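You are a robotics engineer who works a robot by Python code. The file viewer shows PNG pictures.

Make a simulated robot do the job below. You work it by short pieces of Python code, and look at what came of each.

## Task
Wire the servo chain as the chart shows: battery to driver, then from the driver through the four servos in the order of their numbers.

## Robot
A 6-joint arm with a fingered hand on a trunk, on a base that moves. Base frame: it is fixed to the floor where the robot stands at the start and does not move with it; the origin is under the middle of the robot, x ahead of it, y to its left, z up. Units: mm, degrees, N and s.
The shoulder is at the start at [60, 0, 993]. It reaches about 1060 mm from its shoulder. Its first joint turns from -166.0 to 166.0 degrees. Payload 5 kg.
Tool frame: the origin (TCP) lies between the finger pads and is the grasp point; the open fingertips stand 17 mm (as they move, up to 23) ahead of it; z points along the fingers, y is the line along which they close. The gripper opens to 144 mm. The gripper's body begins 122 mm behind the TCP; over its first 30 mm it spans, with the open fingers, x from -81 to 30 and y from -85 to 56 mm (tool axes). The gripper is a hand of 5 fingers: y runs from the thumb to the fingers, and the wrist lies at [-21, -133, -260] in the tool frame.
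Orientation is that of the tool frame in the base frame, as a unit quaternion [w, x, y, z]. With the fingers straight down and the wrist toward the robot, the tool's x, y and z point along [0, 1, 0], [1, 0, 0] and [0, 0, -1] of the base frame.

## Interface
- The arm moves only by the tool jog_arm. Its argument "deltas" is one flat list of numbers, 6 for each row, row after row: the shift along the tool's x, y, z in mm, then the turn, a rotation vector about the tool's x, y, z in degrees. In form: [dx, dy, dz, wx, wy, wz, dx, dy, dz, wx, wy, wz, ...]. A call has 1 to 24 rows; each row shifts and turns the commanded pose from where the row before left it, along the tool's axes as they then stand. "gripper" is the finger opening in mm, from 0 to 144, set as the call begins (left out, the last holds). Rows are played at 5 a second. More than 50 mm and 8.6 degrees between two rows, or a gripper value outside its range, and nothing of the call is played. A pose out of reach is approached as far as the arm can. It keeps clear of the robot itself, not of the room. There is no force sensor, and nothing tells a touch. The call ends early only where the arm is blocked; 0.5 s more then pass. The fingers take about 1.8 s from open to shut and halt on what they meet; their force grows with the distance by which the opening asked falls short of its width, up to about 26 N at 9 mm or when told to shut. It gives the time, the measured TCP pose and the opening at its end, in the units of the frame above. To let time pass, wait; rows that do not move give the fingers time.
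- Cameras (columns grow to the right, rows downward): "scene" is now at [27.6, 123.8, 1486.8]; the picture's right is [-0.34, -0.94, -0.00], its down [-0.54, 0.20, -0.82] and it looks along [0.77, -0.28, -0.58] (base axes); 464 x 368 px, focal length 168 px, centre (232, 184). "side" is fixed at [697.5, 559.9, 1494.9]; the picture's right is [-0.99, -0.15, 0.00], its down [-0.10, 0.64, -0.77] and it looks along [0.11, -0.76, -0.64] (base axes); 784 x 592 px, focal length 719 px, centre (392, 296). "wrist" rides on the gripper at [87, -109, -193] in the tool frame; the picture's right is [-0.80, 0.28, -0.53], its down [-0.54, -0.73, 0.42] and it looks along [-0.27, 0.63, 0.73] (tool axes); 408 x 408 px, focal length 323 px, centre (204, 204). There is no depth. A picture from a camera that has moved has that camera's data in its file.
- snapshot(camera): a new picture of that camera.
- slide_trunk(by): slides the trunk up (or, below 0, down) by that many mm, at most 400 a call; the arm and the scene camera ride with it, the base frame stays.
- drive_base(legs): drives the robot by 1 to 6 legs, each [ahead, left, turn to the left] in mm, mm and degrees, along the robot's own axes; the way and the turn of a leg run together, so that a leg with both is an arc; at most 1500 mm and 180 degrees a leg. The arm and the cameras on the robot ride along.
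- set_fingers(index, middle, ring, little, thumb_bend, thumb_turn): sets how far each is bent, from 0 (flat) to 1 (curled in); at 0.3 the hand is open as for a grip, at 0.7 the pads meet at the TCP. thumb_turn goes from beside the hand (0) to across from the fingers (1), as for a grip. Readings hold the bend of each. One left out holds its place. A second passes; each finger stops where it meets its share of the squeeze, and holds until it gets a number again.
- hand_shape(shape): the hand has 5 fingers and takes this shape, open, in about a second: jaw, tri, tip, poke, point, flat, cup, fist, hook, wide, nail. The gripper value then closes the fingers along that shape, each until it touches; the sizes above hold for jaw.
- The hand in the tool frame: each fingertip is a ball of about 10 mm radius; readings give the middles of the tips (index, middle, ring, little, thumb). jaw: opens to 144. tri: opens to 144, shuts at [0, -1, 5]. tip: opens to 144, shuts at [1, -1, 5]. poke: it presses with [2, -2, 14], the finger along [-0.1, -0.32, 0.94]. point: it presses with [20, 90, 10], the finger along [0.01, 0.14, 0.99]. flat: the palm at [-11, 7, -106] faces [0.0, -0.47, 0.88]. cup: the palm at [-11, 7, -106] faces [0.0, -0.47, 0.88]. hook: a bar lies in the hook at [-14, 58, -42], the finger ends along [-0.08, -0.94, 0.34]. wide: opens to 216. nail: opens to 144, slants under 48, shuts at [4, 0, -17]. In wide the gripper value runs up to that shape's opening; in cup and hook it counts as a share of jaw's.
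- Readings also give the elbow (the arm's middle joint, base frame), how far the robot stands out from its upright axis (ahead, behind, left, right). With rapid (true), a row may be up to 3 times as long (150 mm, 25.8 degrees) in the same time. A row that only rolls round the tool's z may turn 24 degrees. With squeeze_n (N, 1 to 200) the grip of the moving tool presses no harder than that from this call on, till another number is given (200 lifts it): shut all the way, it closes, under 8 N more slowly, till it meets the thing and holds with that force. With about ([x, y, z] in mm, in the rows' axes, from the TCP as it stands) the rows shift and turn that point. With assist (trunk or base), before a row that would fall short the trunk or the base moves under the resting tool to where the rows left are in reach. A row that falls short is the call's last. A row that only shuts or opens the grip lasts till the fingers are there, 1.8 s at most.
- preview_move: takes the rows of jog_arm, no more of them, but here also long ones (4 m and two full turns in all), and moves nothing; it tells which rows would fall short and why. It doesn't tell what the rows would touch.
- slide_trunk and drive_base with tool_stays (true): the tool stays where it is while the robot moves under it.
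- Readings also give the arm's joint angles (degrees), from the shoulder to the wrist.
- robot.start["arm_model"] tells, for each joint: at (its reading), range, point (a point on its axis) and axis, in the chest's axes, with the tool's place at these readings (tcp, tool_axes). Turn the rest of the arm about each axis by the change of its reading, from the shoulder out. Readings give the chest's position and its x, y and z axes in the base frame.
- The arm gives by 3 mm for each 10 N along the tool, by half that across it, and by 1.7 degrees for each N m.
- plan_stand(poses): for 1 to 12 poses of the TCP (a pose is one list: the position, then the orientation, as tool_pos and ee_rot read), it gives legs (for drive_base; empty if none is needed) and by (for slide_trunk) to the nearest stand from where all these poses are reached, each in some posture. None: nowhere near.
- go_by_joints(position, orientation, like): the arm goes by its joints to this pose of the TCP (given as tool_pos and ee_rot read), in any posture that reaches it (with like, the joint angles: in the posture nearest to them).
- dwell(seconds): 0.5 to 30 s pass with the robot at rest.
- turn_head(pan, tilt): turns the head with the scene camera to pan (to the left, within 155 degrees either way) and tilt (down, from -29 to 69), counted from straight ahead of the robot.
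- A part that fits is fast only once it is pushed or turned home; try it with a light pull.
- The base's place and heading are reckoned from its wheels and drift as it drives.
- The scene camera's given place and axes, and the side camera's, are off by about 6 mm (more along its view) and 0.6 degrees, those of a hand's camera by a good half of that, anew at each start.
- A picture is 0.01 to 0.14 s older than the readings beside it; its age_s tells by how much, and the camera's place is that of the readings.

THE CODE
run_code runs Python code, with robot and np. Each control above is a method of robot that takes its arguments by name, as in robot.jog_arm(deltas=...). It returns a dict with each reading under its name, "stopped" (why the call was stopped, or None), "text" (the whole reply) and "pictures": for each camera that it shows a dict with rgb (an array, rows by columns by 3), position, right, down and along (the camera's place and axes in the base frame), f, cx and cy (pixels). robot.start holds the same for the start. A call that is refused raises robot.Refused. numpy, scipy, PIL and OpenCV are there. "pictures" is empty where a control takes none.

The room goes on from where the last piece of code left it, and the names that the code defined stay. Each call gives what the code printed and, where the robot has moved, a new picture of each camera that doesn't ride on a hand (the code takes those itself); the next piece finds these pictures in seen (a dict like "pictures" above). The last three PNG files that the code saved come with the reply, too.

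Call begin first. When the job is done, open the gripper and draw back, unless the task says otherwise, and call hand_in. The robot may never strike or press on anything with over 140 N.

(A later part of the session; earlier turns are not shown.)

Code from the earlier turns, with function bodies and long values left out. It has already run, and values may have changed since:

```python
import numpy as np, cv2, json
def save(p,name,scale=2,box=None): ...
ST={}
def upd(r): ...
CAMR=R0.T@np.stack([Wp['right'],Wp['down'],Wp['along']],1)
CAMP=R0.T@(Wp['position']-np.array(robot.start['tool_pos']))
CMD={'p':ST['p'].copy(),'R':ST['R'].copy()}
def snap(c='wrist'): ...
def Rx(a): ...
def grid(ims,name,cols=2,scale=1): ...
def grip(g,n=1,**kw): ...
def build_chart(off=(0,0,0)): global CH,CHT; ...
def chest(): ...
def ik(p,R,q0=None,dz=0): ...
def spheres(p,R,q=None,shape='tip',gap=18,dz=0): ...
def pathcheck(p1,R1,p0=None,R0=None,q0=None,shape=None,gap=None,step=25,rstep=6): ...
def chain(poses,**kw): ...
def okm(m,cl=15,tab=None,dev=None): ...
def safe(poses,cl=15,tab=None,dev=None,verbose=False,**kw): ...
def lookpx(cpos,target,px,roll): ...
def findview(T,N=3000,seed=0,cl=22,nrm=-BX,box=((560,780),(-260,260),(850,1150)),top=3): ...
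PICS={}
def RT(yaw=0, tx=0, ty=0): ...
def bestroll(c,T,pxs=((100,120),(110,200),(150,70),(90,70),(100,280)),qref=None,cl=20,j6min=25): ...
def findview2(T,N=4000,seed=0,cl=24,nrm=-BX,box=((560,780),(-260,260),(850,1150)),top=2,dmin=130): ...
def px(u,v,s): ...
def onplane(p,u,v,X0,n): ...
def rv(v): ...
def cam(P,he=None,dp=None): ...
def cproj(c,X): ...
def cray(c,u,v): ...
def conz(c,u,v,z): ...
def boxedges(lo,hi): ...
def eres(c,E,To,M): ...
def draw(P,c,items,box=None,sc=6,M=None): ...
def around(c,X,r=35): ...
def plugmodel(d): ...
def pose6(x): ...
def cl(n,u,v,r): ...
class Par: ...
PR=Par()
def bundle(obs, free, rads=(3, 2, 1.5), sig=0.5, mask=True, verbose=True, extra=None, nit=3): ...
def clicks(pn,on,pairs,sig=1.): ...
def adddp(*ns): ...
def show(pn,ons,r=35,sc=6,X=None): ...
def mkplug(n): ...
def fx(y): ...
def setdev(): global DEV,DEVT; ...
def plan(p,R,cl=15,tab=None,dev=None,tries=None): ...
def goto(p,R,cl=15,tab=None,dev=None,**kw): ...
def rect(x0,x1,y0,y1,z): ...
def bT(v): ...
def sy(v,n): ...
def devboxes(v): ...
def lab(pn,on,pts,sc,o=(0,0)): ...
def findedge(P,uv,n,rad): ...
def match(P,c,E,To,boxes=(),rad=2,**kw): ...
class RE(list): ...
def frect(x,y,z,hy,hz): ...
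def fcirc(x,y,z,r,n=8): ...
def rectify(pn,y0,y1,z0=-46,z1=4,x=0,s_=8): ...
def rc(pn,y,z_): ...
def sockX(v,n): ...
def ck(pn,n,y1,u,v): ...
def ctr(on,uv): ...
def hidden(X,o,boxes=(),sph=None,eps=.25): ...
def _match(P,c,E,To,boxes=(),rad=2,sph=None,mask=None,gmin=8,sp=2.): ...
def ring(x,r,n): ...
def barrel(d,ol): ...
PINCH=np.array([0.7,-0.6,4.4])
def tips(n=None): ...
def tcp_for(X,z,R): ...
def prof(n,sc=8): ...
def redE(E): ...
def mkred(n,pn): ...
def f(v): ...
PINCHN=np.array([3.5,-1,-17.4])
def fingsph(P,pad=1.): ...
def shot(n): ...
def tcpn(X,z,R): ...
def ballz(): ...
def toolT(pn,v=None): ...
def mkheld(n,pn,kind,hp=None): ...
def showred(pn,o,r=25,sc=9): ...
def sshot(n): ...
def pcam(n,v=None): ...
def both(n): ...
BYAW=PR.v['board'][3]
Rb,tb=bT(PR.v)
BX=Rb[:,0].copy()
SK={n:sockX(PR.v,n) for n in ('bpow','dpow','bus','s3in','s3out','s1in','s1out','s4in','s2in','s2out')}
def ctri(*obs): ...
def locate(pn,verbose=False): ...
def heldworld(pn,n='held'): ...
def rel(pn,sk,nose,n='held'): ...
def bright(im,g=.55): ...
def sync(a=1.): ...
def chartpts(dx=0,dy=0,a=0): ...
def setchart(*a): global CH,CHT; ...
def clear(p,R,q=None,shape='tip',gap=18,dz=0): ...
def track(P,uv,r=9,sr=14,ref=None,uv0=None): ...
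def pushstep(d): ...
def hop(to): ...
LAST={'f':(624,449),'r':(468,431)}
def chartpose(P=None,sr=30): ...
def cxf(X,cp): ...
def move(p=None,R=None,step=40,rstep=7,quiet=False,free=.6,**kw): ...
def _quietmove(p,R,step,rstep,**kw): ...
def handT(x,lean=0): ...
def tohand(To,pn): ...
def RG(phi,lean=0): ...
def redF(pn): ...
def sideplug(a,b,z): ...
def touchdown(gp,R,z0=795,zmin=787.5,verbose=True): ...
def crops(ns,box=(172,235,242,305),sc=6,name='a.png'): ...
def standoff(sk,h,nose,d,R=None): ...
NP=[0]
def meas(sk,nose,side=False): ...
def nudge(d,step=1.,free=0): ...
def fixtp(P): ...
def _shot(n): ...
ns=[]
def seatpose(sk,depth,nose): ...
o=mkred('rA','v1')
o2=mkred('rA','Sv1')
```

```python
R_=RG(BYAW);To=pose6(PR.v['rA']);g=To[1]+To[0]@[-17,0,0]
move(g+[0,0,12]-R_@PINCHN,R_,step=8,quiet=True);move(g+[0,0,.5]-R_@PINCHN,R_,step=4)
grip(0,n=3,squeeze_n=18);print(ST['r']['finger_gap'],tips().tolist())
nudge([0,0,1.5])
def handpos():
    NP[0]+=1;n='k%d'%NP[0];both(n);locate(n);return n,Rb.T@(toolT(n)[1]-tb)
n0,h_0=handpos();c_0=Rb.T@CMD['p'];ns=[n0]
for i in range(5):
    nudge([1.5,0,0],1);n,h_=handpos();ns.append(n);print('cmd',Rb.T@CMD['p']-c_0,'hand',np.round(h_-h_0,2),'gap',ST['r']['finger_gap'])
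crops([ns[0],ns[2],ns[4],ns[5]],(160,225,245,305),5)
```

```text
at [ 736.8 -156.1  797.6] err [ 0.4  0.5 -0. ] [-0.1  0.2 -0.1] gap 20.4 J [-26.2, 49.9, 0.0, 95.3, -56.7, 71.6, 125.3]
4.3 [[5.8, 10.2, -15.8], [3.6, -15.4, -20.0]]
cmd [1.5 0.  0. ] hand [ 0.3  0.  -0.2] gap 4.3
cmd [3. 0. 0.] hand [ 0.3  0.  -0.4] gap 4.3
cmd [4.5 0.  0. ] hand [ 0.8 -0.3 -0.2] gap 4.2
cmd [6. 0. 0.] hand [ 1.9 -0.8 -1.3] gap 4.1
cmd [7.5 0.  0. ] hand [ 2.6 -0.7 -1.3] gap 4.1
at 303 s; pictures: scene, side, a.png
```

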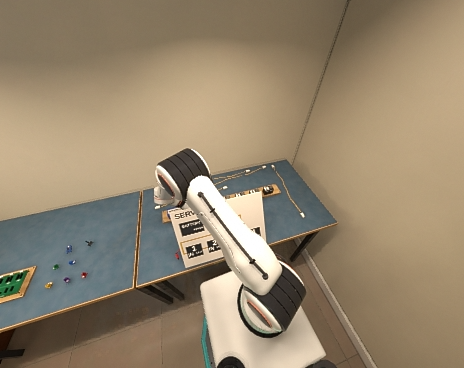

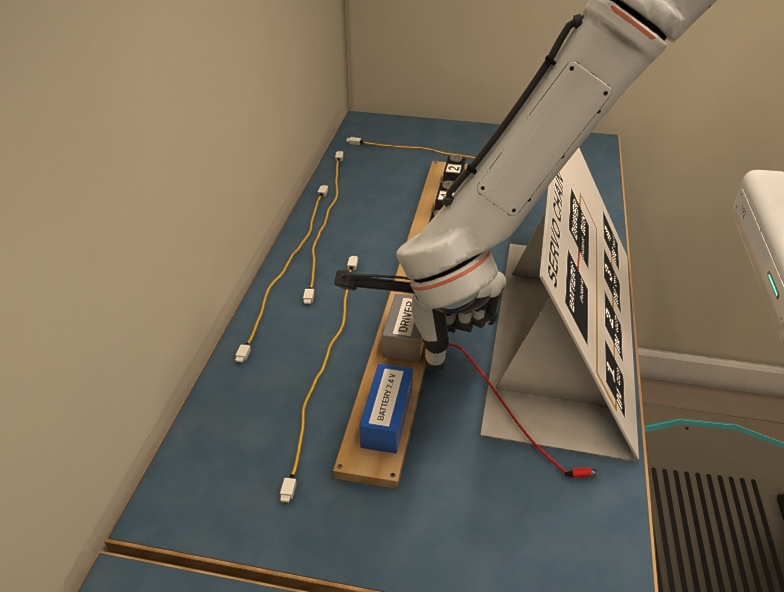

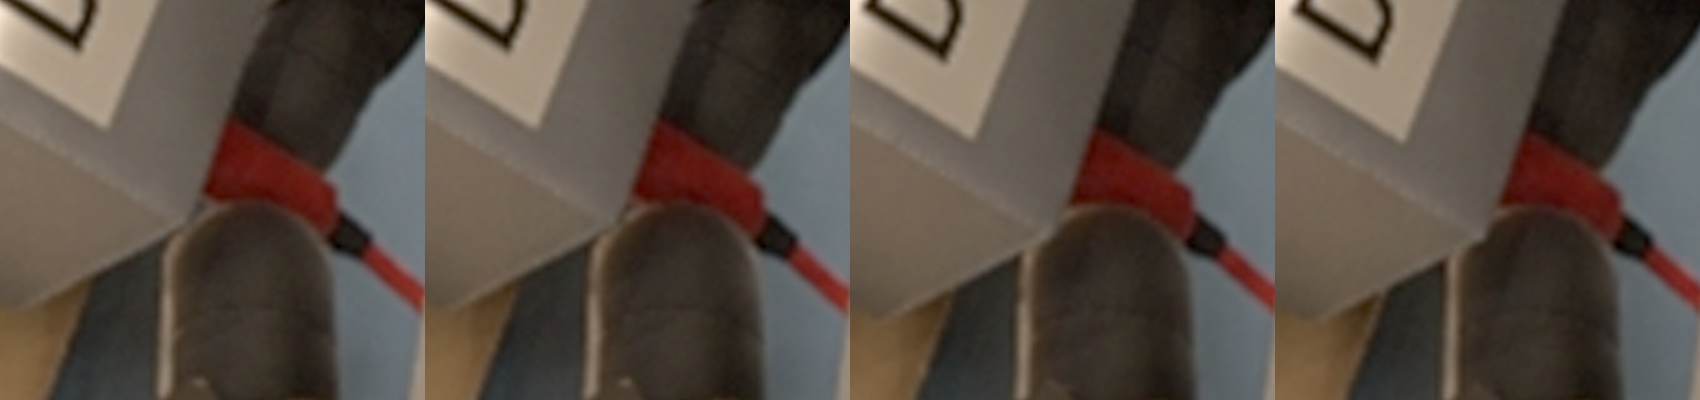

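```python
def devsph(pn):
    # occluder: devices, as a mask in the picture
    P=PICS[pn];c=pcam(pn);m=(P['mask'].copy() if 'mask' in P else np.zeros(P['rgb'].shape[:2],np.uint8))
    for lo,hi in devboxes(PR.v):
        X=np.array([[x,y,z_] for x in (lo[0]-.5,hi[0]) for y in (lo[1]-1,hi[1]+1) for z_ in (lo[2],hi[2])])@Rb.T+tb
        if ((X-c[0])@c[1][:,2]).min()<20 or (Rb.T@(c[0]-tb))[0]<0: continue
        h=np.zeros_like(m);cv2.fillConvexPoly(h,cv2.convexHull(np.round(cproj(c,X)-.5).astype(np.int32)),1);m|=cv2.dilate(h,np.ones((3,3),np.uint8))
    P['mask']=m
def redgap(n,sk,name='rA',x0=None):
    redF(n);devsph(n);PR.add(name,[*(SK[sk]-BX*(x0 or 3)),BYAW,0,0],[4,.3,.3,4,4,.01])
    o=mkred(name,n);bundle([o],[name],rads=(4,2,1.5),verbose=False);d=Rb.T@(PR.v[name][:3]-SK[sk])
    print('   ',n,'shoulder',np.round(d,2).tolist(),'yaw,pitch',np.round(PR.v[name][3:5]-[BYAW,0],1).tolist());return o
for n in ['v1']+ns: o=redgap(n,'dpow')
for i in range(2):
    nudge([1.5,0,0.5],1);n,h_=handpos();ns.append(n);print('cmd',Rb.T@CMD['p']-c_0,'hand',np.round(h_-h_0,2),'gap',ST['r']['finger_gap']);o=redgap(n,'dpow')
save(bright(showred(*o,r=40,sc=7)),'a.png',1)
```

```text
v1 shoulder [-2.98, 0.12, -0.11] yaw,pitch [0.2, -3.1]
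    k11 shoulder [-3.59, -0.11, 0.05] yaw,pitch [0.5, -0.8]
    k12 shoulder [-3.08, -0.07, 0.04] yaw,pitch [0.5, -0.6]
    k13 shoulder [-3.09, -0.07, 0.04] yaw,pitch [0.5, -0.8]
    k14 shoulder [-3.17, -0.09, 0.05] yaw,pitch [1.3, -0.4]
    k15 shoulder [-2.33, -0.01, 0.03] yaw,pitch [1.4, -0.6]
    k16 shoulder [-1.89, -0.06, 0.08] yaw,pitch [0.9, -0.2]
cmd [9.  0.  0.5] hand [ 5.5 -0.3 -0.3] gap 4.0
    k17 shoulder [-3.57, -0.14, 0.07] yaw,pitch [1.3, 0.9]
cmd [10.5  0.   1. ] hand [ 5.8 -0.2  0.1] gap 4.0
    k18 shoulder [-3.44, -0.1, 0.05] yaw,pitch [1.2, 0.8]
at 305 s; pictures: scene, side, a.png
```

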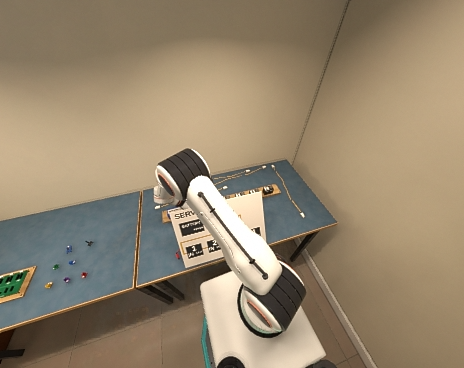

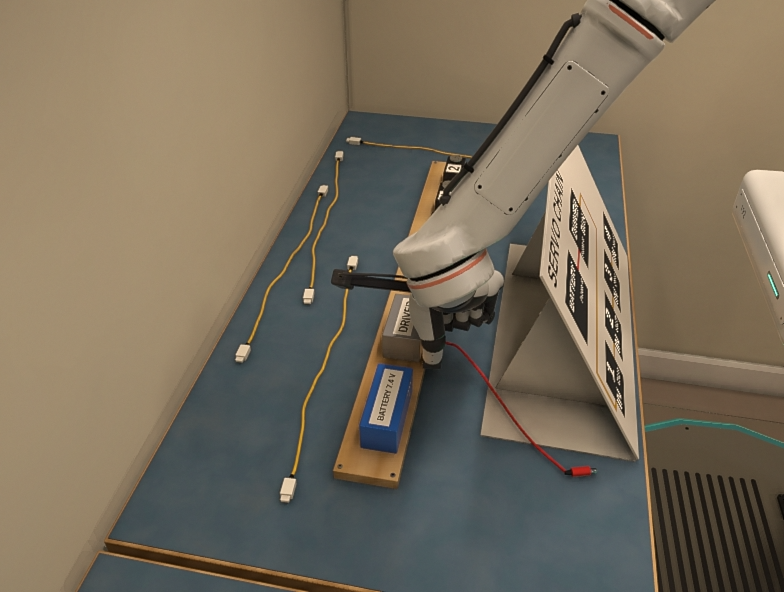

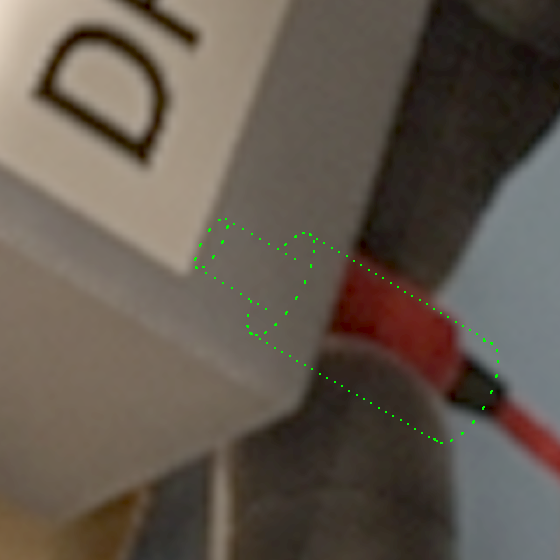

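```python
nudge([-4,0,0],1);grip(21,n=2)
nudge([-8,0,0],4);nudge([-14,0,25],8,free=.5)
both('v2');locate('v2');o=redgap('v2','dpow',x0=0.01)
redF('Sv2');o2=mkred('rA','Sv2');_=bundle([o,o2],['rA'],rads=(2,1.5));print('shoulder rel socket',Rb.T@(PR.v['rA'][:3]-SK['dpow']))
grid([bright(showred(*o,r=36,sc=7)),bright(showred(*o2,r=28,sc=9))],'a.png',2)
```

```text
v2 shoulder [0.84, -0.02, 0.01] yaw,pitch [2.6, -1.4]
n 60 med|r| 0.13
rA [761.02, -156.28, 816.9, 0.76, -3.86, -0.0] +- [0.16, 0.23, 0.26, 1.06, 1.6, 0.01]
shoulder rel socket [ 0.5 -0.  -0. ]
at 310 s; pictures: scene, side, a.png
```

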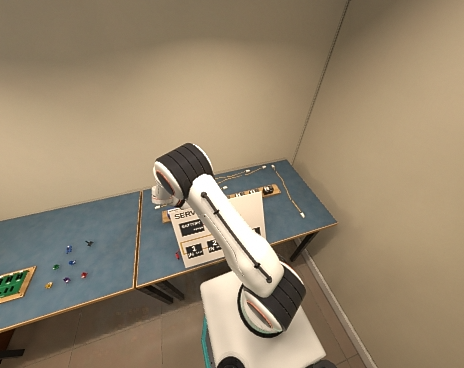

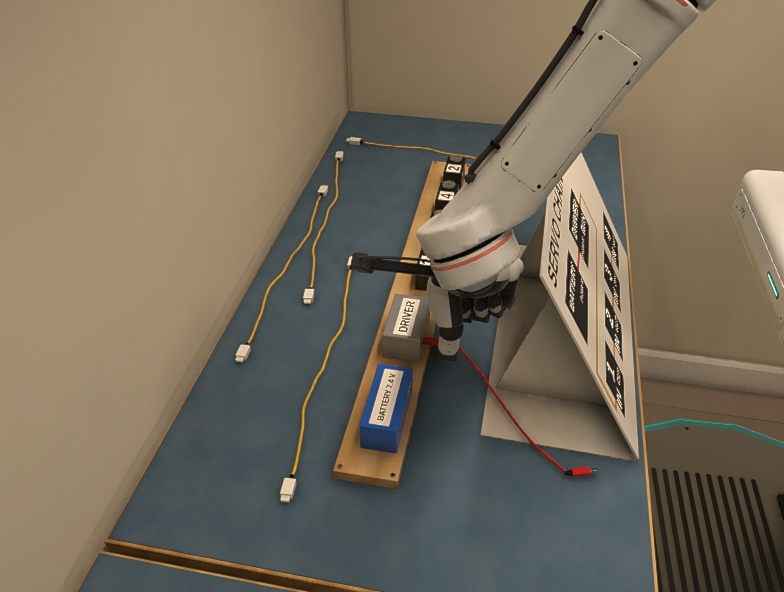

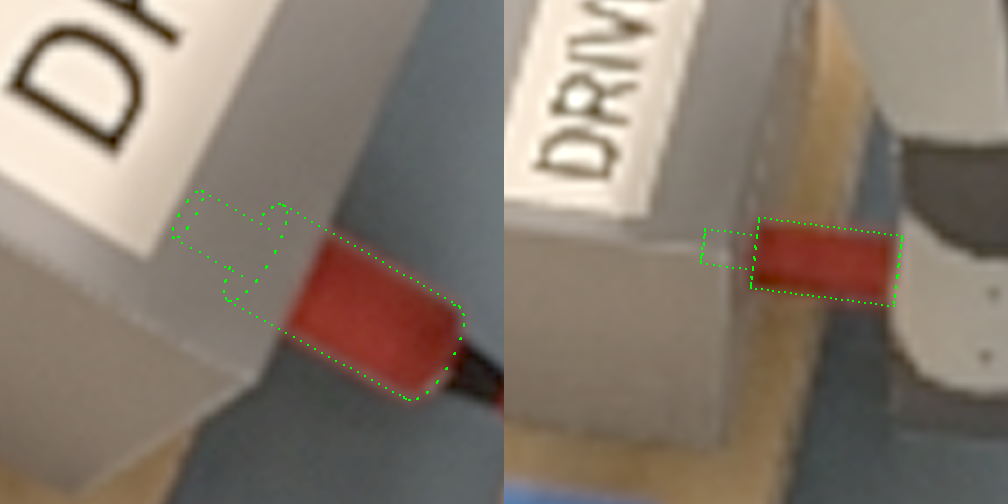

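```python
A_,B_,ph=sideplug((570,472),(592,471),785.3);print(A_,B_,ph);gB=(A_+B_)/2
for phi,lean in [(ph,0),(ph-180,0),(ph-180,15),(ph-180,25),(ph-180,35)]:
    R=RG(phi,lean);p=tcpn(gB,792,R);q,e=ik(p,R);print(round(phi),lean,clear(p,R,q,'nail',22),q,round(e,1))
for phi,lean in [(90,25),(90,35),(60,30),(45,30),(30,20)]:
    R=RG(phi,lean);p=gB+[0,-17,9]-R@PINCH;q,e=ik(p,R);print('push',phi,lean,clear(p,R,q,'tip',2),q,round(e,1))
```

```text
[565.2  15.5 785.3] [539.2  10.6 785.3] -169.26722675325328
-169 0 {'chart': -36, 'dev': 144, 'table': 2, 'wall': 403, 'rwall': 648} [-21.5  40.3   0.  129.8  87.7  44.3 172. ] 30.0
-349 0 {'chart': -16, 'dev': 185, 'table': 2, 'wall': 430, 'rwall': 783} [-55.2  46.7   0.  107.8 -49.2  67.2 140.2] 0.0
-349 15 {'chart': -19, 'dev': 159, 'table': 1, 'wall': 386, 'rwall': 782} [-50.6  51.2   0.   98.  -43.7  79.6 116.6] 0.0
-349 25 {'chart': -22, 'dev': 142, 'table': 1, 'wall': 361, 'rwall': 785} [-47.9  55.7   0.   90.3 -43.3  90.1 102.2] 0.0
-349 35 {'chart': -14, 'dev': 126, 'table': 1, 'wall': 341, 'rwall': 788} [-45.7  61.4   0.   81.5 -45.4 102.3  88.1] 0.0
push 90 25 {'chart': -5, 'dev': 142, 'table': 4, 'wall': 441, 'rwall': 768} [-60.8  38.9   0.  124.2 -87.5  53.8 104.4] 0.0
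push 90 35 {'chart': 6, 'dev': 143, 'table': 4, 'wall': 441, 'rwall': 794} [-63.5  44.5   0.  116.6 -82.8  64.4  90.4] 0.0
push 60 30 {'chart': -7, 'dev': 132, 'table': 4, 'wall': 429, 'rwall': 792} [-57.5  47.9   0.  105.1 -64.8  74.6  89.6] 0.0
push 45 30 {'chart': -13, 'dev': 131, 'table': 4, 'wall': 421, 'rwall': 792} [-54.1  50.8   0.   98.4 -58.4  82.7  88.8] 0.0
push 30 20 {'chart': -22, 'dev': 144, 'table': 4, 'wall': 419, 'rwall': 775} [-51.9  47.4   0.  102.2 -52.1  77.9 104.3] 0.0
at 310 s; pictures: none, as the robot has not moved
```

```python
res=[]
for phi in range(-120,181,15):
    for lean in (-30,-20,-10,0,15,30,40):
        for tx in (-25,0,25):
            R=RG(phi,lean)@Rx(tx);p=gB+[0,-17,8]-R@PINCH;m=clear(p,R,None,'tip',2)
            if m['chart']<6 or m['table']<0: continue
            S=spheres(p,R,None,'tip',2);d=CHT.query(S[:,:3])[0]-S[:,3]
            q,e=ik(p,R,[-50,45,0,110,-50,70,110]);m=clear(p,R,q,'tip',2)
            if e<1 and m['chart']>=6: res.append((m['chart'],phi,lean,tx,round(R[1,2],2),q))
for r_ in sorted(res,key=lambda x:-x[0])[:22]: print(r_)
```

```text
(12, 105, 40, 0, np.float64(-0.62), array([-66.6,  44.5,   0. , 121.5, -95. ,  63.2,  91.3]))
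(11, 90, 40, 0, np.float64(-0.64), array([-64.5,  47.7,   0. , 112.5, -81.9,  69.9,  84.2]))
(10, 75, 40, 0, np.float64(-0.62), array([-61.5,  51.2,   0. , 103.7, -72.7,  78.1,  79.2]))
(9, 60, 40, 0, np.float64(-0.56), array([-57.7,  54.7,   0. ,  95.4, -66.1,  87. ,  76.1]))
(8, 120, 40, 0, np.float64(-0.56), array([ -67. ,   41.9,    0. ,  130.3, -112.7,   59.6,   99.9]))
(7, -15, 40, -25, np.float64(-0.26), array([-43.5,  78.3,   0. ,  56.1, -74.7, 149.7,  64.9]))
(7, 45, 40, 0, np.float64(-0.45), array([-53.5,  57.9,   0. ,  88.1, -60.9,  95.6,  74.8]))
(6, 0, 40, -25, np.float64(-0.42), array([-49. ,  75.8,   0. ,  61.3, -75.7, 139.7,  66.9]))
(6, 15, 40, -25, np.float64(-0.56), array([-54.4,  72.2,   0. ,  69.3, -76. , 127.9,  71.1]))
(6, 105, 30, 0, np.float64(-0.48), array([ -62.8,   38.9,    0. ,  128.2, -100.5,   53.2,  104.3]))
at 310 s; pictures: none, as the robot has not moved
```

```python
move(CMD['p']+[10,30,90],quiet=True)
upd(robot.hand_shape(shape='tip'));grip(2,squeeze_n=5)
Rp=RG(90,40);s0=gB+[4,-16,0]
def tp_(X,z_): return np.array([X[0],X[1],z_])-Rp@PINCH
if safe([(np.array([720,60,920.]),RG(20,20)),(tp_(s0+[20,70,0],860),Rp),(tp_(s0+[0,4,0],812),Rp),(tp_(s0,800),Rp)],cl=8,tab=5,step=25):
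    both('p0');save(bright(draw(PICS['p0'],pcam('p0'),[],(130,200,290,360),4),.7),'a.png',1)
```

```text
at [555.6  -0.9 803.5] err [-1.2 -0.3 -0.3] [-0.1  0.1  0.1] gap 0.0 J [-64.0, 46.9, 0.0, 112.5, -81.9, 69.9, 83.1]
at 324 s; pictures: scene, side, a.png
```

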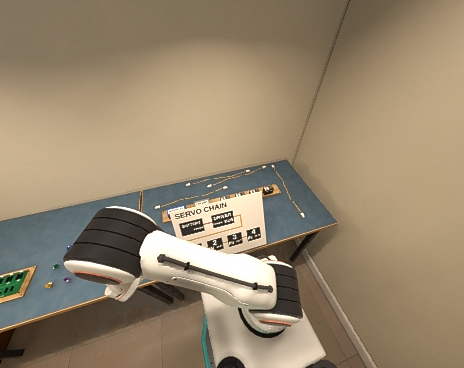

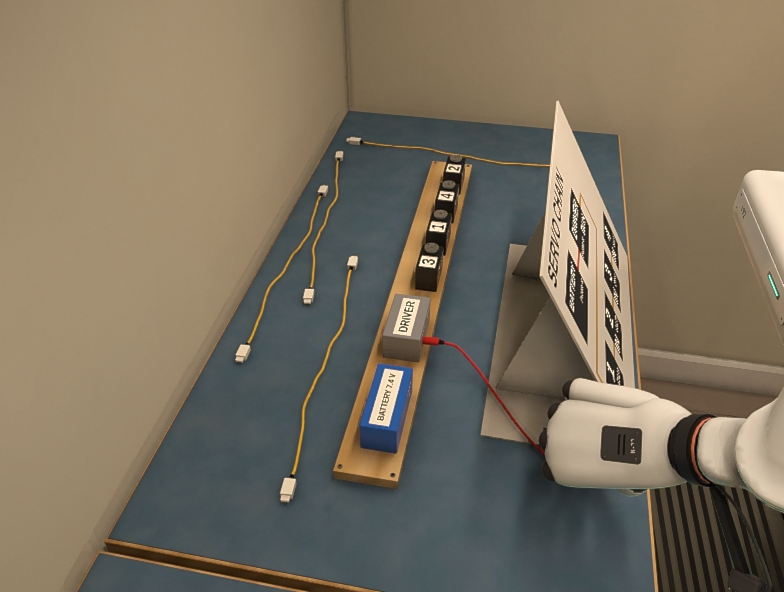

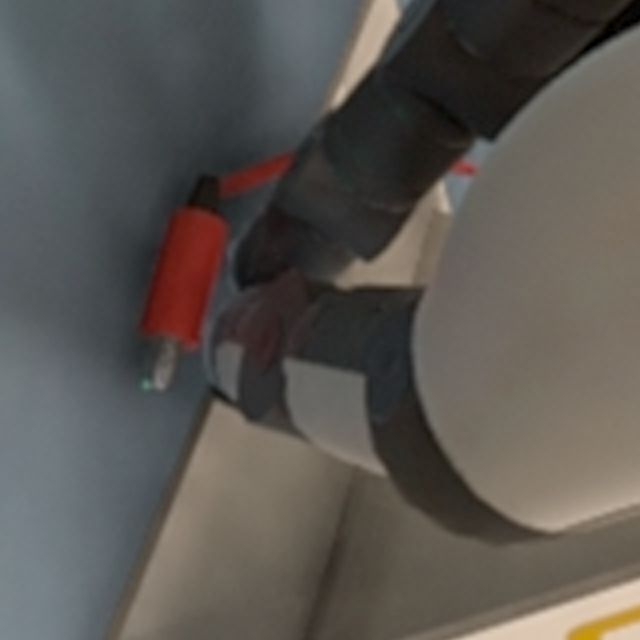

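```python
s0=gB+[-3,-17,0]
move(tp_(s0,799),Rp,quiet=True);move(tp_(s0,792.5),Rp,step=2,free=0)
ns=[]
for i,d in enumerate([(0,22,0),(10,42,0),(32,60,0)]):
    move(tp_(s0+d,792.5),Rp,step=4,free=0);shot('p%d'%i);ns.append('p%d'%i)
move(CMD['p']+[-3,-6,0],step=4,free=0,quiet=True);move(CMD['p']+[0,20,70],step=15,quiet=True)
crops(ns,(130,200,290,360),3)
```

```text
at [550.8  -1.9 798.2] err [ 1.  -0.3  1.9] [-0.1  0.1  0.1] gap 0.0 J [-64.7, 47.6, 0.0, 112.7, -81.7, 69.7, 84.2]
at [548.6  19.4 801.9] err [-1.2 -1.   5.6] [-0.  -0.1 -0.3] gap 0.0 J [-66.0, 48.7, 0.0, 109.0, -80.1, 72.3, 81.2]
at [561.4  40.8 803.6] err [1.6 0.4 7.3] [-0.3 -0.1 -0.5] gap 0.0 J [-65.8, 50.4, 0.0, 104.5, -79.5, 74.1, 77.6]
at [582.2  58.7 799.9] err [0.4 0.3 3.6] [-0.   0.2 -0.3] gap 0.0 J [-64.4, 52.9, 0.0, 99.1, -79.4, 74.7, 74.2]
at 334 s; pictures: scene, side, a.png
```

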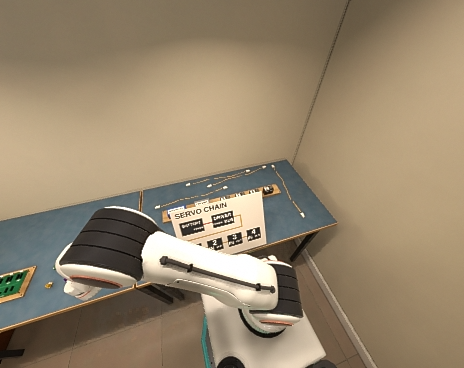

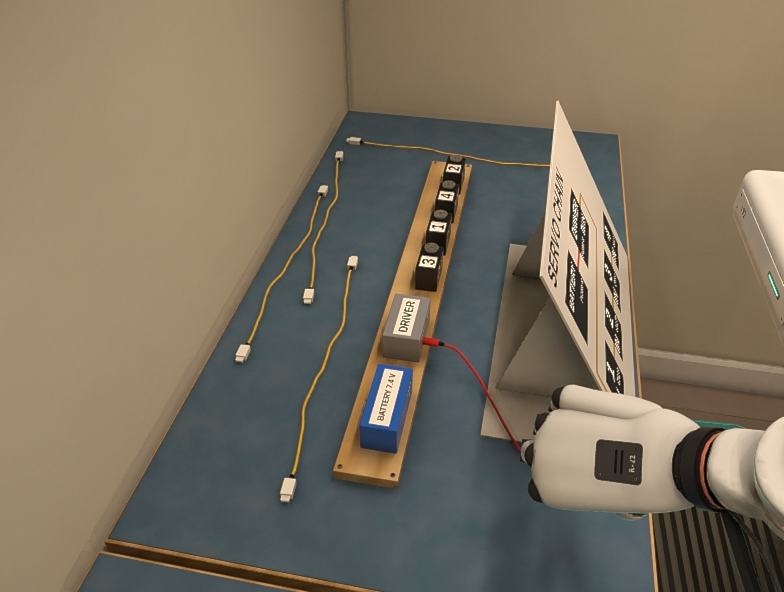

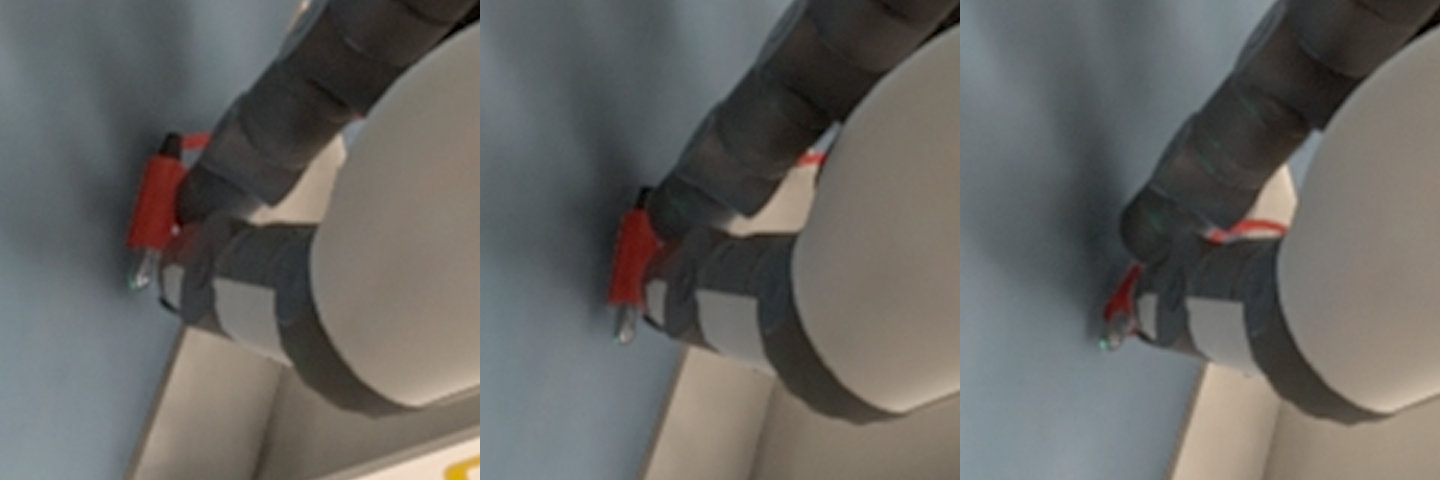

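```python
goto([700,130,900],RG(40,10),cl=12)
both('p3');save(PICS['p3'],'a.png',1.5);save(PICS['Sp3'],'b.png',4,(400,320,660,560))
```

```text
at [703.4 129.5 900.7] err [ 3.4 -0.5  0.7] [ 0.   0.1 -0.2] gap 0.0 J [-51.2, 52.0, 0.0, 72.5, -62.3, 90.9, 86.0]
at 339 s; pictures: scene, side, a.png, b.png
```

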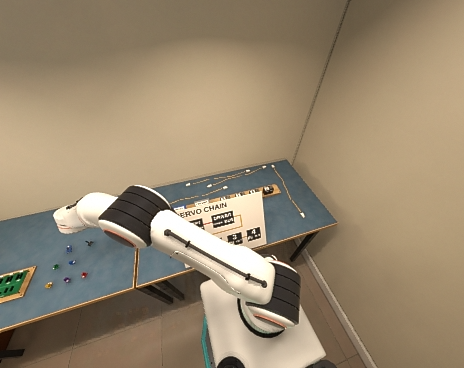

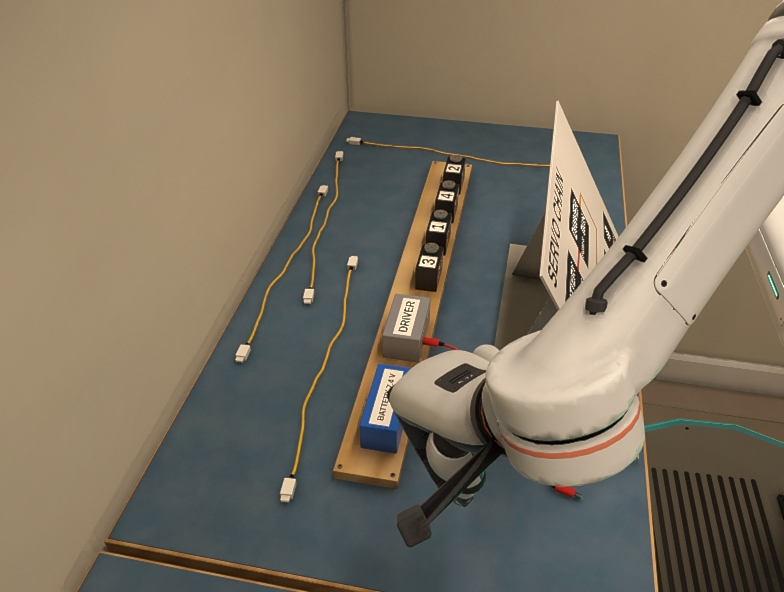

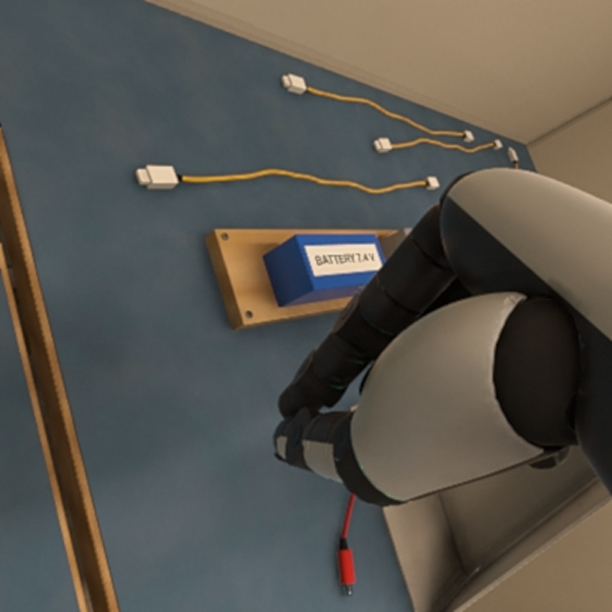

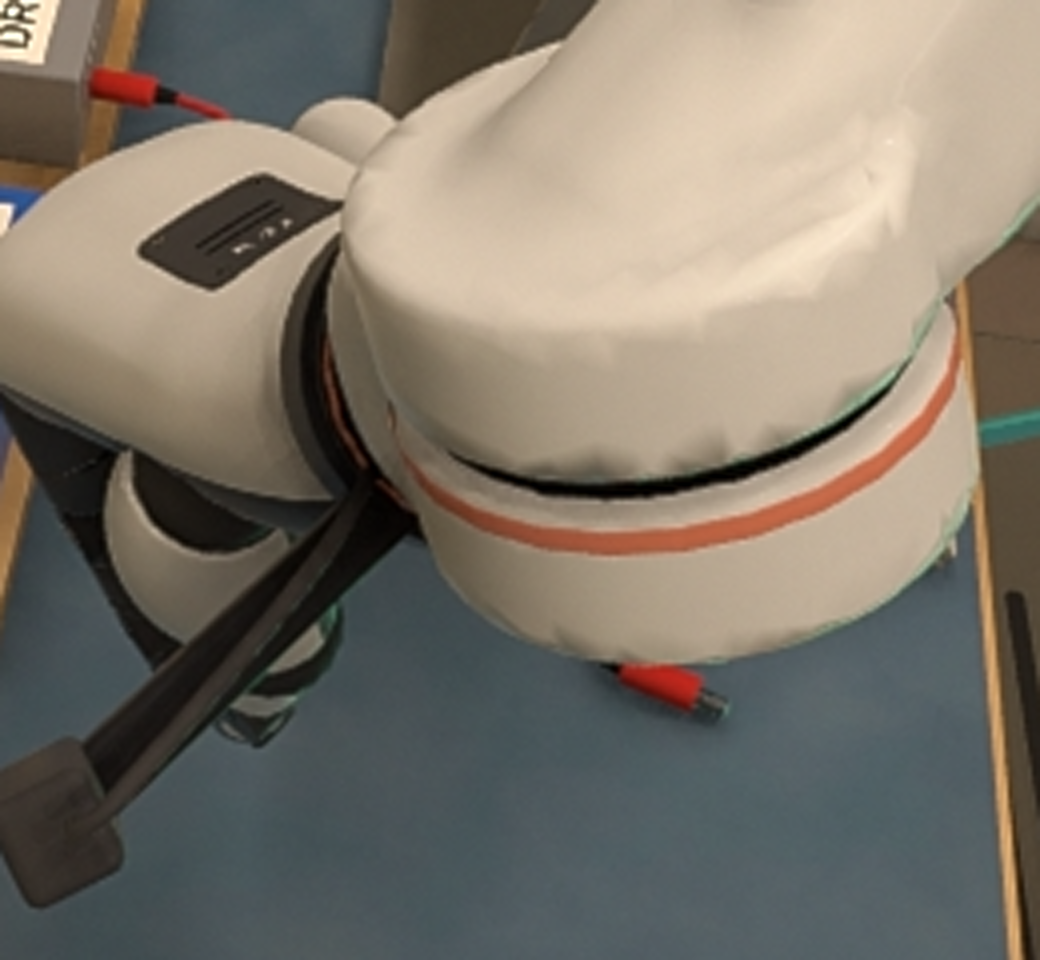

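```python
A_,B_,ph=sideplug((400+620/4,320+672/4),(400+700/4,320+694/4),785.3);print(A_,B_,ph)
PR.add('rB',[*B_,ph,0,0],[5,5,.01,10,.01,.01]);redF('p3');PICS['p3']['sph']=None
o=mkred('rB','p3');_=bundle([o],['rB'],rads=(4,2,1.5));To=pose6(PR.v['rB']);ph=PR.v['rB'][3];gB=To[1]+To[0]@[-11,0,0]
for phi,lean in [(ph,0),(130,0),(110,0),(90,0),(90,10),(ph-180,0),(ph-180,10),(ph-160,0),(ph-160,10),(ph-200,0)]:
    R=RG(phi,lean);p=tcpn(gB,791,R);q,e=ik(p,R);print(round(phi),lean,clear(p,R,q,'nail',22),q,round(e,1))
```

```text
[583.5  40.7 785.3] [560.8  45.3 785.3] 168.59869334765668
n 48 med|r| 0.27
rB [561.99, 41.58, 785.3, 159.53, -0.0, -0.0] +- [0.17, 0.4, 0.01, 1.77, 0.01, 0.01]
160 0 {'chart': -22, 'dev': 110, 'table': 1, 'wall': 402, 'rwall': 670} [-27.8  38.5   0.  129.7 -47.  -33.9  25. ] 0.0
130 0 {'chart': -12, 'dev': 107, 'table': 1, 'wall': 405, 'rwall': 698} [-37.1  36.6   0.  135.8   4.8 -34.2   9.7] 0.0
110 0 {'chart': -25, 'dev': 120, 'table': 1, 'wall': 418, 'rwall': 722} [ -45.1   36.6    0.   135.7 -159.    35.1  164.9] 0.0
90 0 {'chart': -13, 'dev': 124, 'table': 1, 'wall': 421, 'rwall': 744} [ -51.9   37.6    0.   132.3 -125.3   36.7  155.6] 0.0
90 10 {'chart': -2, 'dev': 126, 'table': 1, 'wall': 422, 'rwall': 760} [ -55.8   39.4    0.   126.6 -103.6   40.8  130.4] 0.0
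-20 0 {'chart': 7, 'dev': 159, 'table': 1, 'wall': 349, 'rwall': 788} [-49.5  54.5   0.   90.5 -36.8  83.6 143.8] 0.0
-20 10 {'chart': 8, 'dev': 130, 'table': 1, 'wall': 320, 'rwall': 779} [-45.7  56.2   0.   86.8 -33.2  88.8 130.6] 0.0
0 0 {'chart': -1, 'dev': 172, 'table': 1, 'wall': 386, 'rwall': 792} [-53.2  51.5   0.   97.1 -44.7  76.  138.6] 0.0
0 10 {'chart': 2, 'dev': 154, 'table': 1, 'wall': 355, 'rwall': 788} [-49.8  54.1   0.   91.3 -41.3  83.3 123.8] 0.0
-40 0 {'chart': 5, 'dev': 128, 'table': 1, 'wall': 327, 'rwall': 778} [-45.3  56.5   0.   86.2 -28.6  88.1 151.3] 0.0
at 339 s; pictures: none, as the robot has not moved
```

```python
Rg=RG(ph-180,0);gp=To[1]+To[0]@[-12,0,0]
for phi in (-70,-90,-105):
    print(phi)
    for m,q in chain([(tcpn(gp+[15,30,0],850,Rg),Rg),(tcpn(gp,792,Rg),Rg),(tcpn([620,70],815,RG(-45)),RG(-45)),(tcpn([700,75],795,RG(phi)),RG(phi))],shape='nail',gap=20): print('  ',m,q)
for phi in (110,90,75):
    R=RG(phi);p=tcpn([700,75],791,R);q,e=ik(p,R);print(phi,clear(p,R,q,'nail',22),q)
```

```text
-70
   {'chart': 24, 'dev': 111, 'table': 60, 'wall': 319, 'rwall': 783, 'jump': 5, 'err': np.float64(0.0), 'j6': 93} [-50.2  51.3   0.   85.3 -40.1  94.3 138.1]
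   {'chart': 7, 'dev': 160, 'table': 2, 'wall': 340, 'rwall': 784, 'jump': 4, 'err': np.float64(0.0), 'j6': 84} [-49.4  54.4   0.   90.5 -36.9  83.7 143.6]
   {'chart': 15, 'dev': 132, 'table': 6, 'wall': 279, 'rwall': 780, 'jump': 4, 'err': np.float64(0.0), 'j6': 87} [-43.4  61.3   0.   71.8 -32.2 100.8 147.5]
   {'chart': 51, 'dev': 71, 'table': 5, 'wall': 201, 'rwall': 758, 'jump': 7, 'err': np.float64(0.0), 'j6': 104} [-34.8  77.    0.   44.  -30.2 116.6 153.4]
-90
   {'chart': 24, 'dev': 111, 'table': 60, 'wall': 319, 'rwall': 783, 'jump': 5, 'err': np.float64(0.0), 'j6': 93} [-50.2  51.3   0.   85.3 -40.1  94.3 138.1]
   {'chart': 7, 'dev': 160, 'table': 2, 'wall': 340, 'rwall': 784, 'jump': 4, 'err': np.float64(0.0), 'j6': 84} [-49.4  54.4   0.   90.5 -36.9  83.7 143.6]
   {'chart': 15, 'dev': 132, 'table': 6, 'wall': 279, 'rwall': 780, 'jump': 4, 'err': np.float64(0.0), 'j6': 87} [-43.4  61.3   0.   71.8 -32.2 100.8 147.5]
   {'chart': 47, 'dev': 50, 'table': 5, 'wall': 185, 'rwall': 739, 'jump': 4, 'err': np.float64(0.0), 'j6': 103} [-31.1  74.5   0.   48.9 -16.8 108.7 170.4]
-105
   {'chart': 24, 'dev': 111, 'table': 60, 'wall': 319, 'rwall': 783, 'jump': 5, 'err': np.float64(0.0), 'j6': 93} [-50.2  51.3   0.   85.3 -40.1  94.3 138.1]
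   {'chart': 7, 'dev': 160, 'table': 2, 'wall': 340, 'rwall': 784, 'jump': 4, 'err': np.float64(0.0), 'j6': 84} [-49.4  54.4   0.   90.5 -36.9  83.7 143.6]
   {'chart': 15, 'dev': 132, 'table': 6, 'wall': 279, 'rwall': 780, 'jump': 4, 'err': np.float64(0.0), 'j6': 87} [-43.4  61.3   0.   71.8 -32.2 100.8 147.5]
   {'chart': 41, 'dev': 34, 'table': 5, 'wall': 181, 'rwall': 720, 'jump': 5, 'err': np.float64(27.4), 'j6': 102} [-27.1  77.9   0.   44.2 -11.7 113.3 172. ]
110 {'chart': -8, 'dev': 6, 'table': 1, 'wall': 293, 'rwall': 718} [ -37.1   43.8    0.   115.1 -150.7   20.6  155.3]
90 {'chart': 34, 'dev': 20, 'table': 1, 'wall': 296, 'rwall': 740} [ -42.5   45.     0.   112.3 -111.7   28.6  134.6]
75 {'chart': 56, 'dev': 24, 'table': 1, 'wall': 297, 'rwall': 756} [-45.7  46.8   0.  107.9 -91.7  36.9 126.1]
at 339 s; pictures: none, as the robot has not moved
```

```python
upd(robot.hand_shape(shape='nail'));grip(21)
safe([(tcpn(gp+[15,30,0],850,Rg),Rg),(tcpn(gp,806,Rg),Rg)],cl=6,tab=3,step=20)
shot('r8');redF('r8');PR.m['rB'][:]=PR.v['rB'];o=mkred('rB','r8');_=bundle([o],['rB'],rads=(4,2,1.5))
To=pose6(PR.v['rB']);gp=To[1]+To[0]@[-12,0,0];Rg=RG(PR.v['rB'][3]-180)
def pick(gp,Rg,sq=6,zc=789.5):
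    move(tcpn(gp,797,Rg),Rg,step=5,quiet=True,free=.5);move(tcpn(gp,796,Rg),Rg,quiet=True,free=.3)
    move(tcpn(gp,zc,Rg),Rg,step=2.5,quiet=True,free=0)
    b=ballz();r=grip(0,n=1,squeeze_n=sq);r=grip(0,n=4);print('ball z %.1f %.1f'%(b,ballz()),'gap',r['finger_gap'],tips().tolist())
pick(gp,Rg);shot('g0')
move(CMD['p']+[0,0,14],step=5,quiet=True,free=0);shot('g1');print(ST['r']['finger_gap'])
crops(['r8','g0','g1'],(165,230,255,320),5)
```

```text
{'chart': 24, 'dev': 110, 'table': 60, 'wall': 319, 'rwall': 783, 'jump': 5, 'err': np.float64(0.0), 'j6': 93} [-50.2  51.3   0.   85.3 -40.1  94.3 138.1]
{'chart': 3, 'dev': 170, 'table': 16, 'wall': 340, 'rwall': 783, 'jump': 3, 'err': np.float64(0.0), 'j6': 85} [-49.4  52.7   0.   91.3 -37.3  85.  142.9]
NOT MOVED
n 9 med|r| 0.21
rB [560.03, 40.43, 785.3, 160.19, 0.0, 0.0] +- [0.52, 0.77, 0.01, 7.02, 0.01, 0.01]
ball z 791.0 790.3 gap 4.6 [[4.8, 9.1, -16.8], [3.4, -17.1, -18.3]]
2.2
at 359 s; pictures: scene, side, a.png
```

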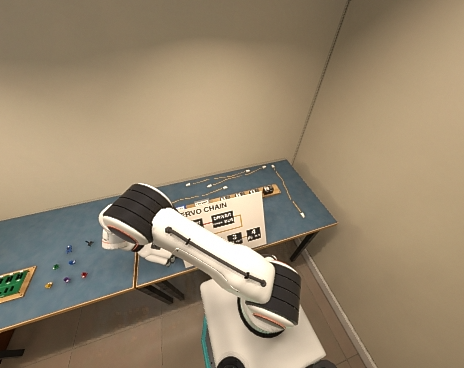

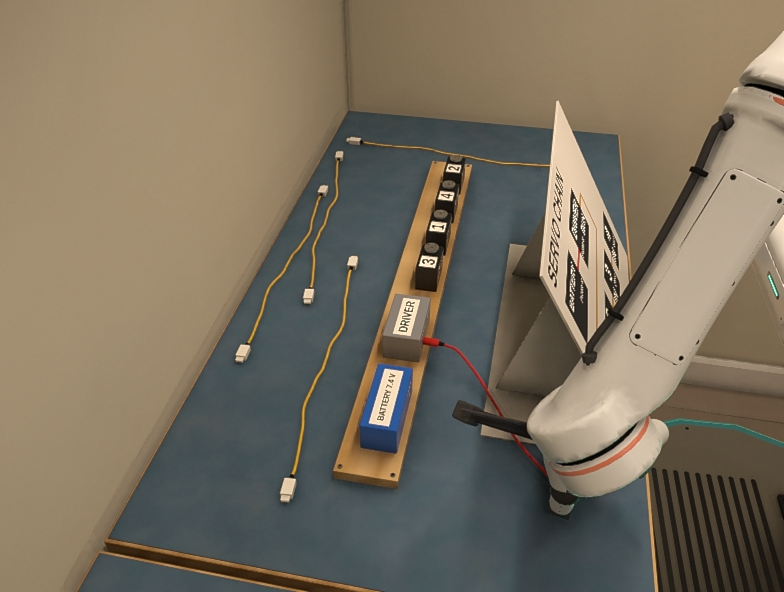

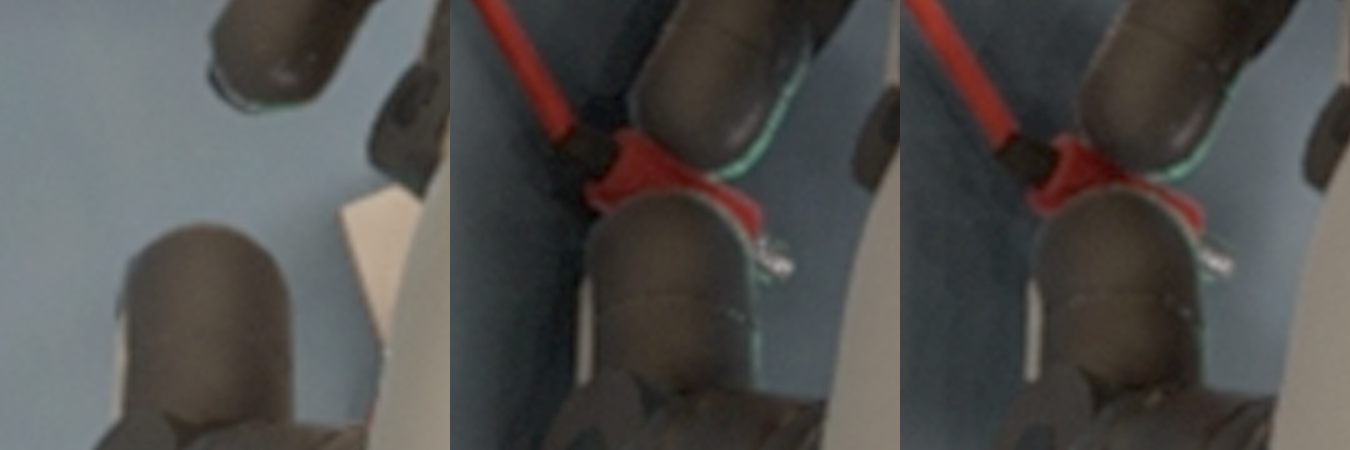

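```python
_safe=safe;_goto=goto
class Halt(Exception): pass
def safe(*a,**k):
    if not _safe(*a,**k): raise Halt('safe')
    return True
def goto(*a,**k):
    if not _goto(*a,**k): raise Halt('goto')
    return True
chartpose()
move(tcpn([600,55],802,RG(-30)),RG(-30),step=8,rstep=4,quiet=True)
safe([(tcpn([640,68],802,RG(-50,2)),RG(-50,2)),(tcpn([692,72],800,RG(-88,3)),RG(-88,3))],cl=10,tab=3,step=8,rstep=4)
move(CMD['p']+[0,0,-7],step=3,quiet=True,free=0);shot('g2');grip(21,n=2);shot('g3')
move(CMD['p']+[0,0,60],step=15,quiet=True)
crops(['g2','g3'],(165,230,255,320),5)
```

```text
chart shift [-76.   24.4] turn -6.2 0.35 0.9
at [692.2  75.4 782.4] err [ 1.4 -1.  -0.4] [ 0.1 -0.  -0.2] gap 2.1 J [-30.6, 70.7, 0.0, 55.4, -13.8, 104.4, 167.9]
at 369 s; pictures: scene, side, a.png
```

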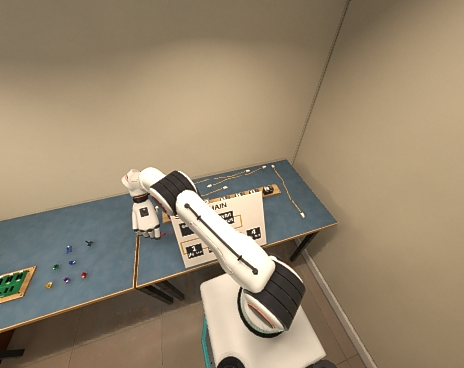

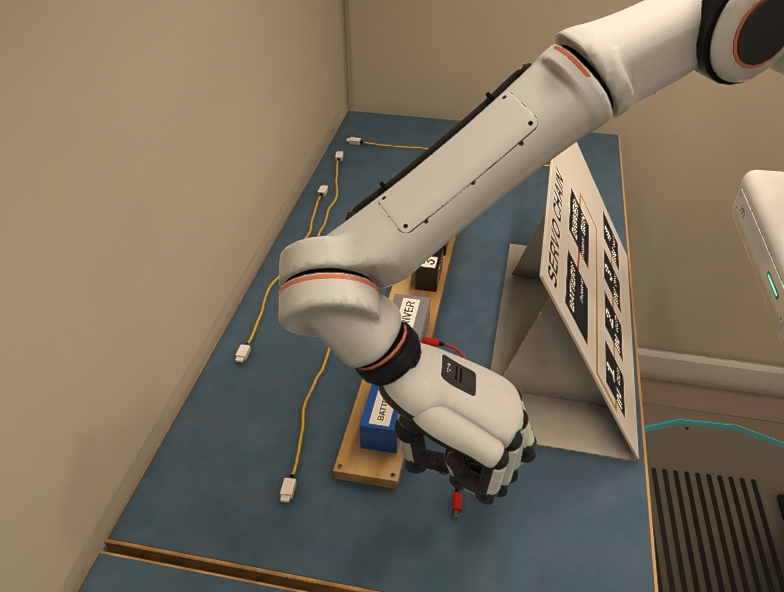

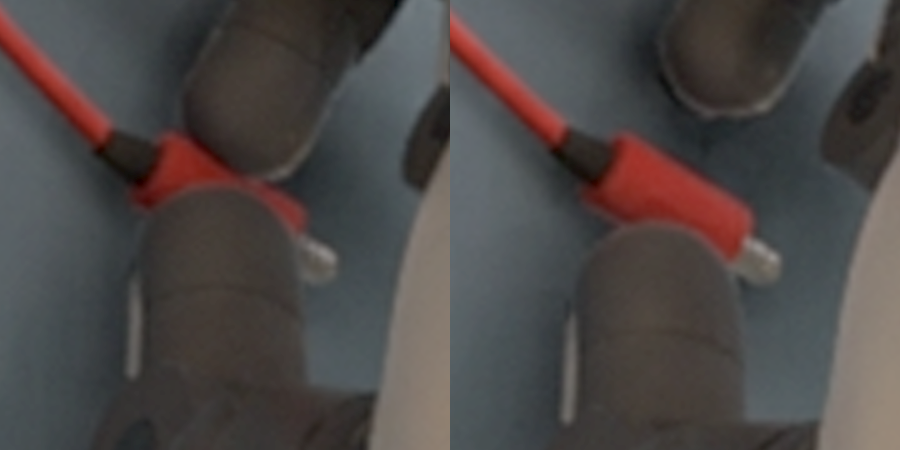

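```python
LAST.update(f=(638,459),r=(481,435))
A_,B_,ph=sideplug((458,490),(457.5,509),785.3);print(A_,B_,ph)
safe([(np.array([700,90,870.]),RG(0)),(tcpn(B_+[0,-10,0],825,RG(ph)),RG(ph))],cl=12)
shot('r8');redF('r8');PR.add('rB',[*B_,ph,0,0],[5,5,.01,10,.01,.01]);o=mkred('rB','r8');_=bundle([o],['rB'],rads=(6,3,1.5))
To=pose6(PR.v['rB']);gp=To[1]+To[0]@[-15.5,0,0];Rg=RG(PR.v['rB'][3]);i0=bright(showred(*o,r=30,sc=7))
safe([(tcpn(gp,803,Rg),Rg)],cl=8,tab=3,step=10)
shot('r9');redF('r9');PR.m['rB'][:]=PR.v['rB'];o=mkred('rB','r9');_=bundle([o],['rB'],rads=(3,2,1.5));i1=bright(showred(*o,r=30,sc=7))
To=pose6(PR.v['rB']);gp=To[1]+To[0]@[-15.5,0,0];Rg=RG(PR.v['rB'][3])
pick(gp,Rg,zc=789.);shot('g0');redF('g0');PR.m['rB'][:]=PR.v['rB'];o=mkred('rB','g0');_=bundle([o],['rB'],rads=(3,2,1.5))
h0=tohand(pose6(PR.v['rB']),'g0');print('in hand',h0)
grid([i0,i1,bright(showred(*o,r=30,sc=7))],'a.png',3)
```

```text
[695.5  58.5 785.3] [694.2  84.2 785.3] 92.91924485657748
at [694.6  69.2 805.9] err [-0.7 -1.5 -1.7] [-0.6  0.4 -0. ] gap 21.0 J [-42.3, 39.6, 0.0, 115.1, -107.6, 26.3, 128.1]
n 32 med|r| 0.31
rB [694.27, 83.13, 785.3, 93.42, -0.0, -0.0] +- [0.19, 0.21, 0.01, 1.11, 0.01, 0.01]
at [697.3  65.5 785.8] err [0.9 1.3 0.2] [ 0.4 -0.2 -0. ] gap 21.0 J [-41.5, 42.2, 0.0, 115.4, -118.0, 26.9, 137.9]
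n 32 med|r| 0.38
rB [694.72, 83.8, 785.3, 92.08, -0.0, -0.0] +- [0.18, 0.23, 0.01, 0.91, 0.01, 0.01]
ball z 791.1 790.3 gap 4.5 [[5.3, 9.6, -16.3], [2.6, -15.8, -18.3]]
n 19 med|r| 0.65
rB [692.85, 83.55, 785.3, 97.32, -0.0, -0.0] +- [0.23, 0.27, 0.01, 3.0, 0.01, 0.01]
in hand [18.4  2.6 12.6  5.1 -0.1  0.2]
at 381 s; pictures: scene, side, a.png
```

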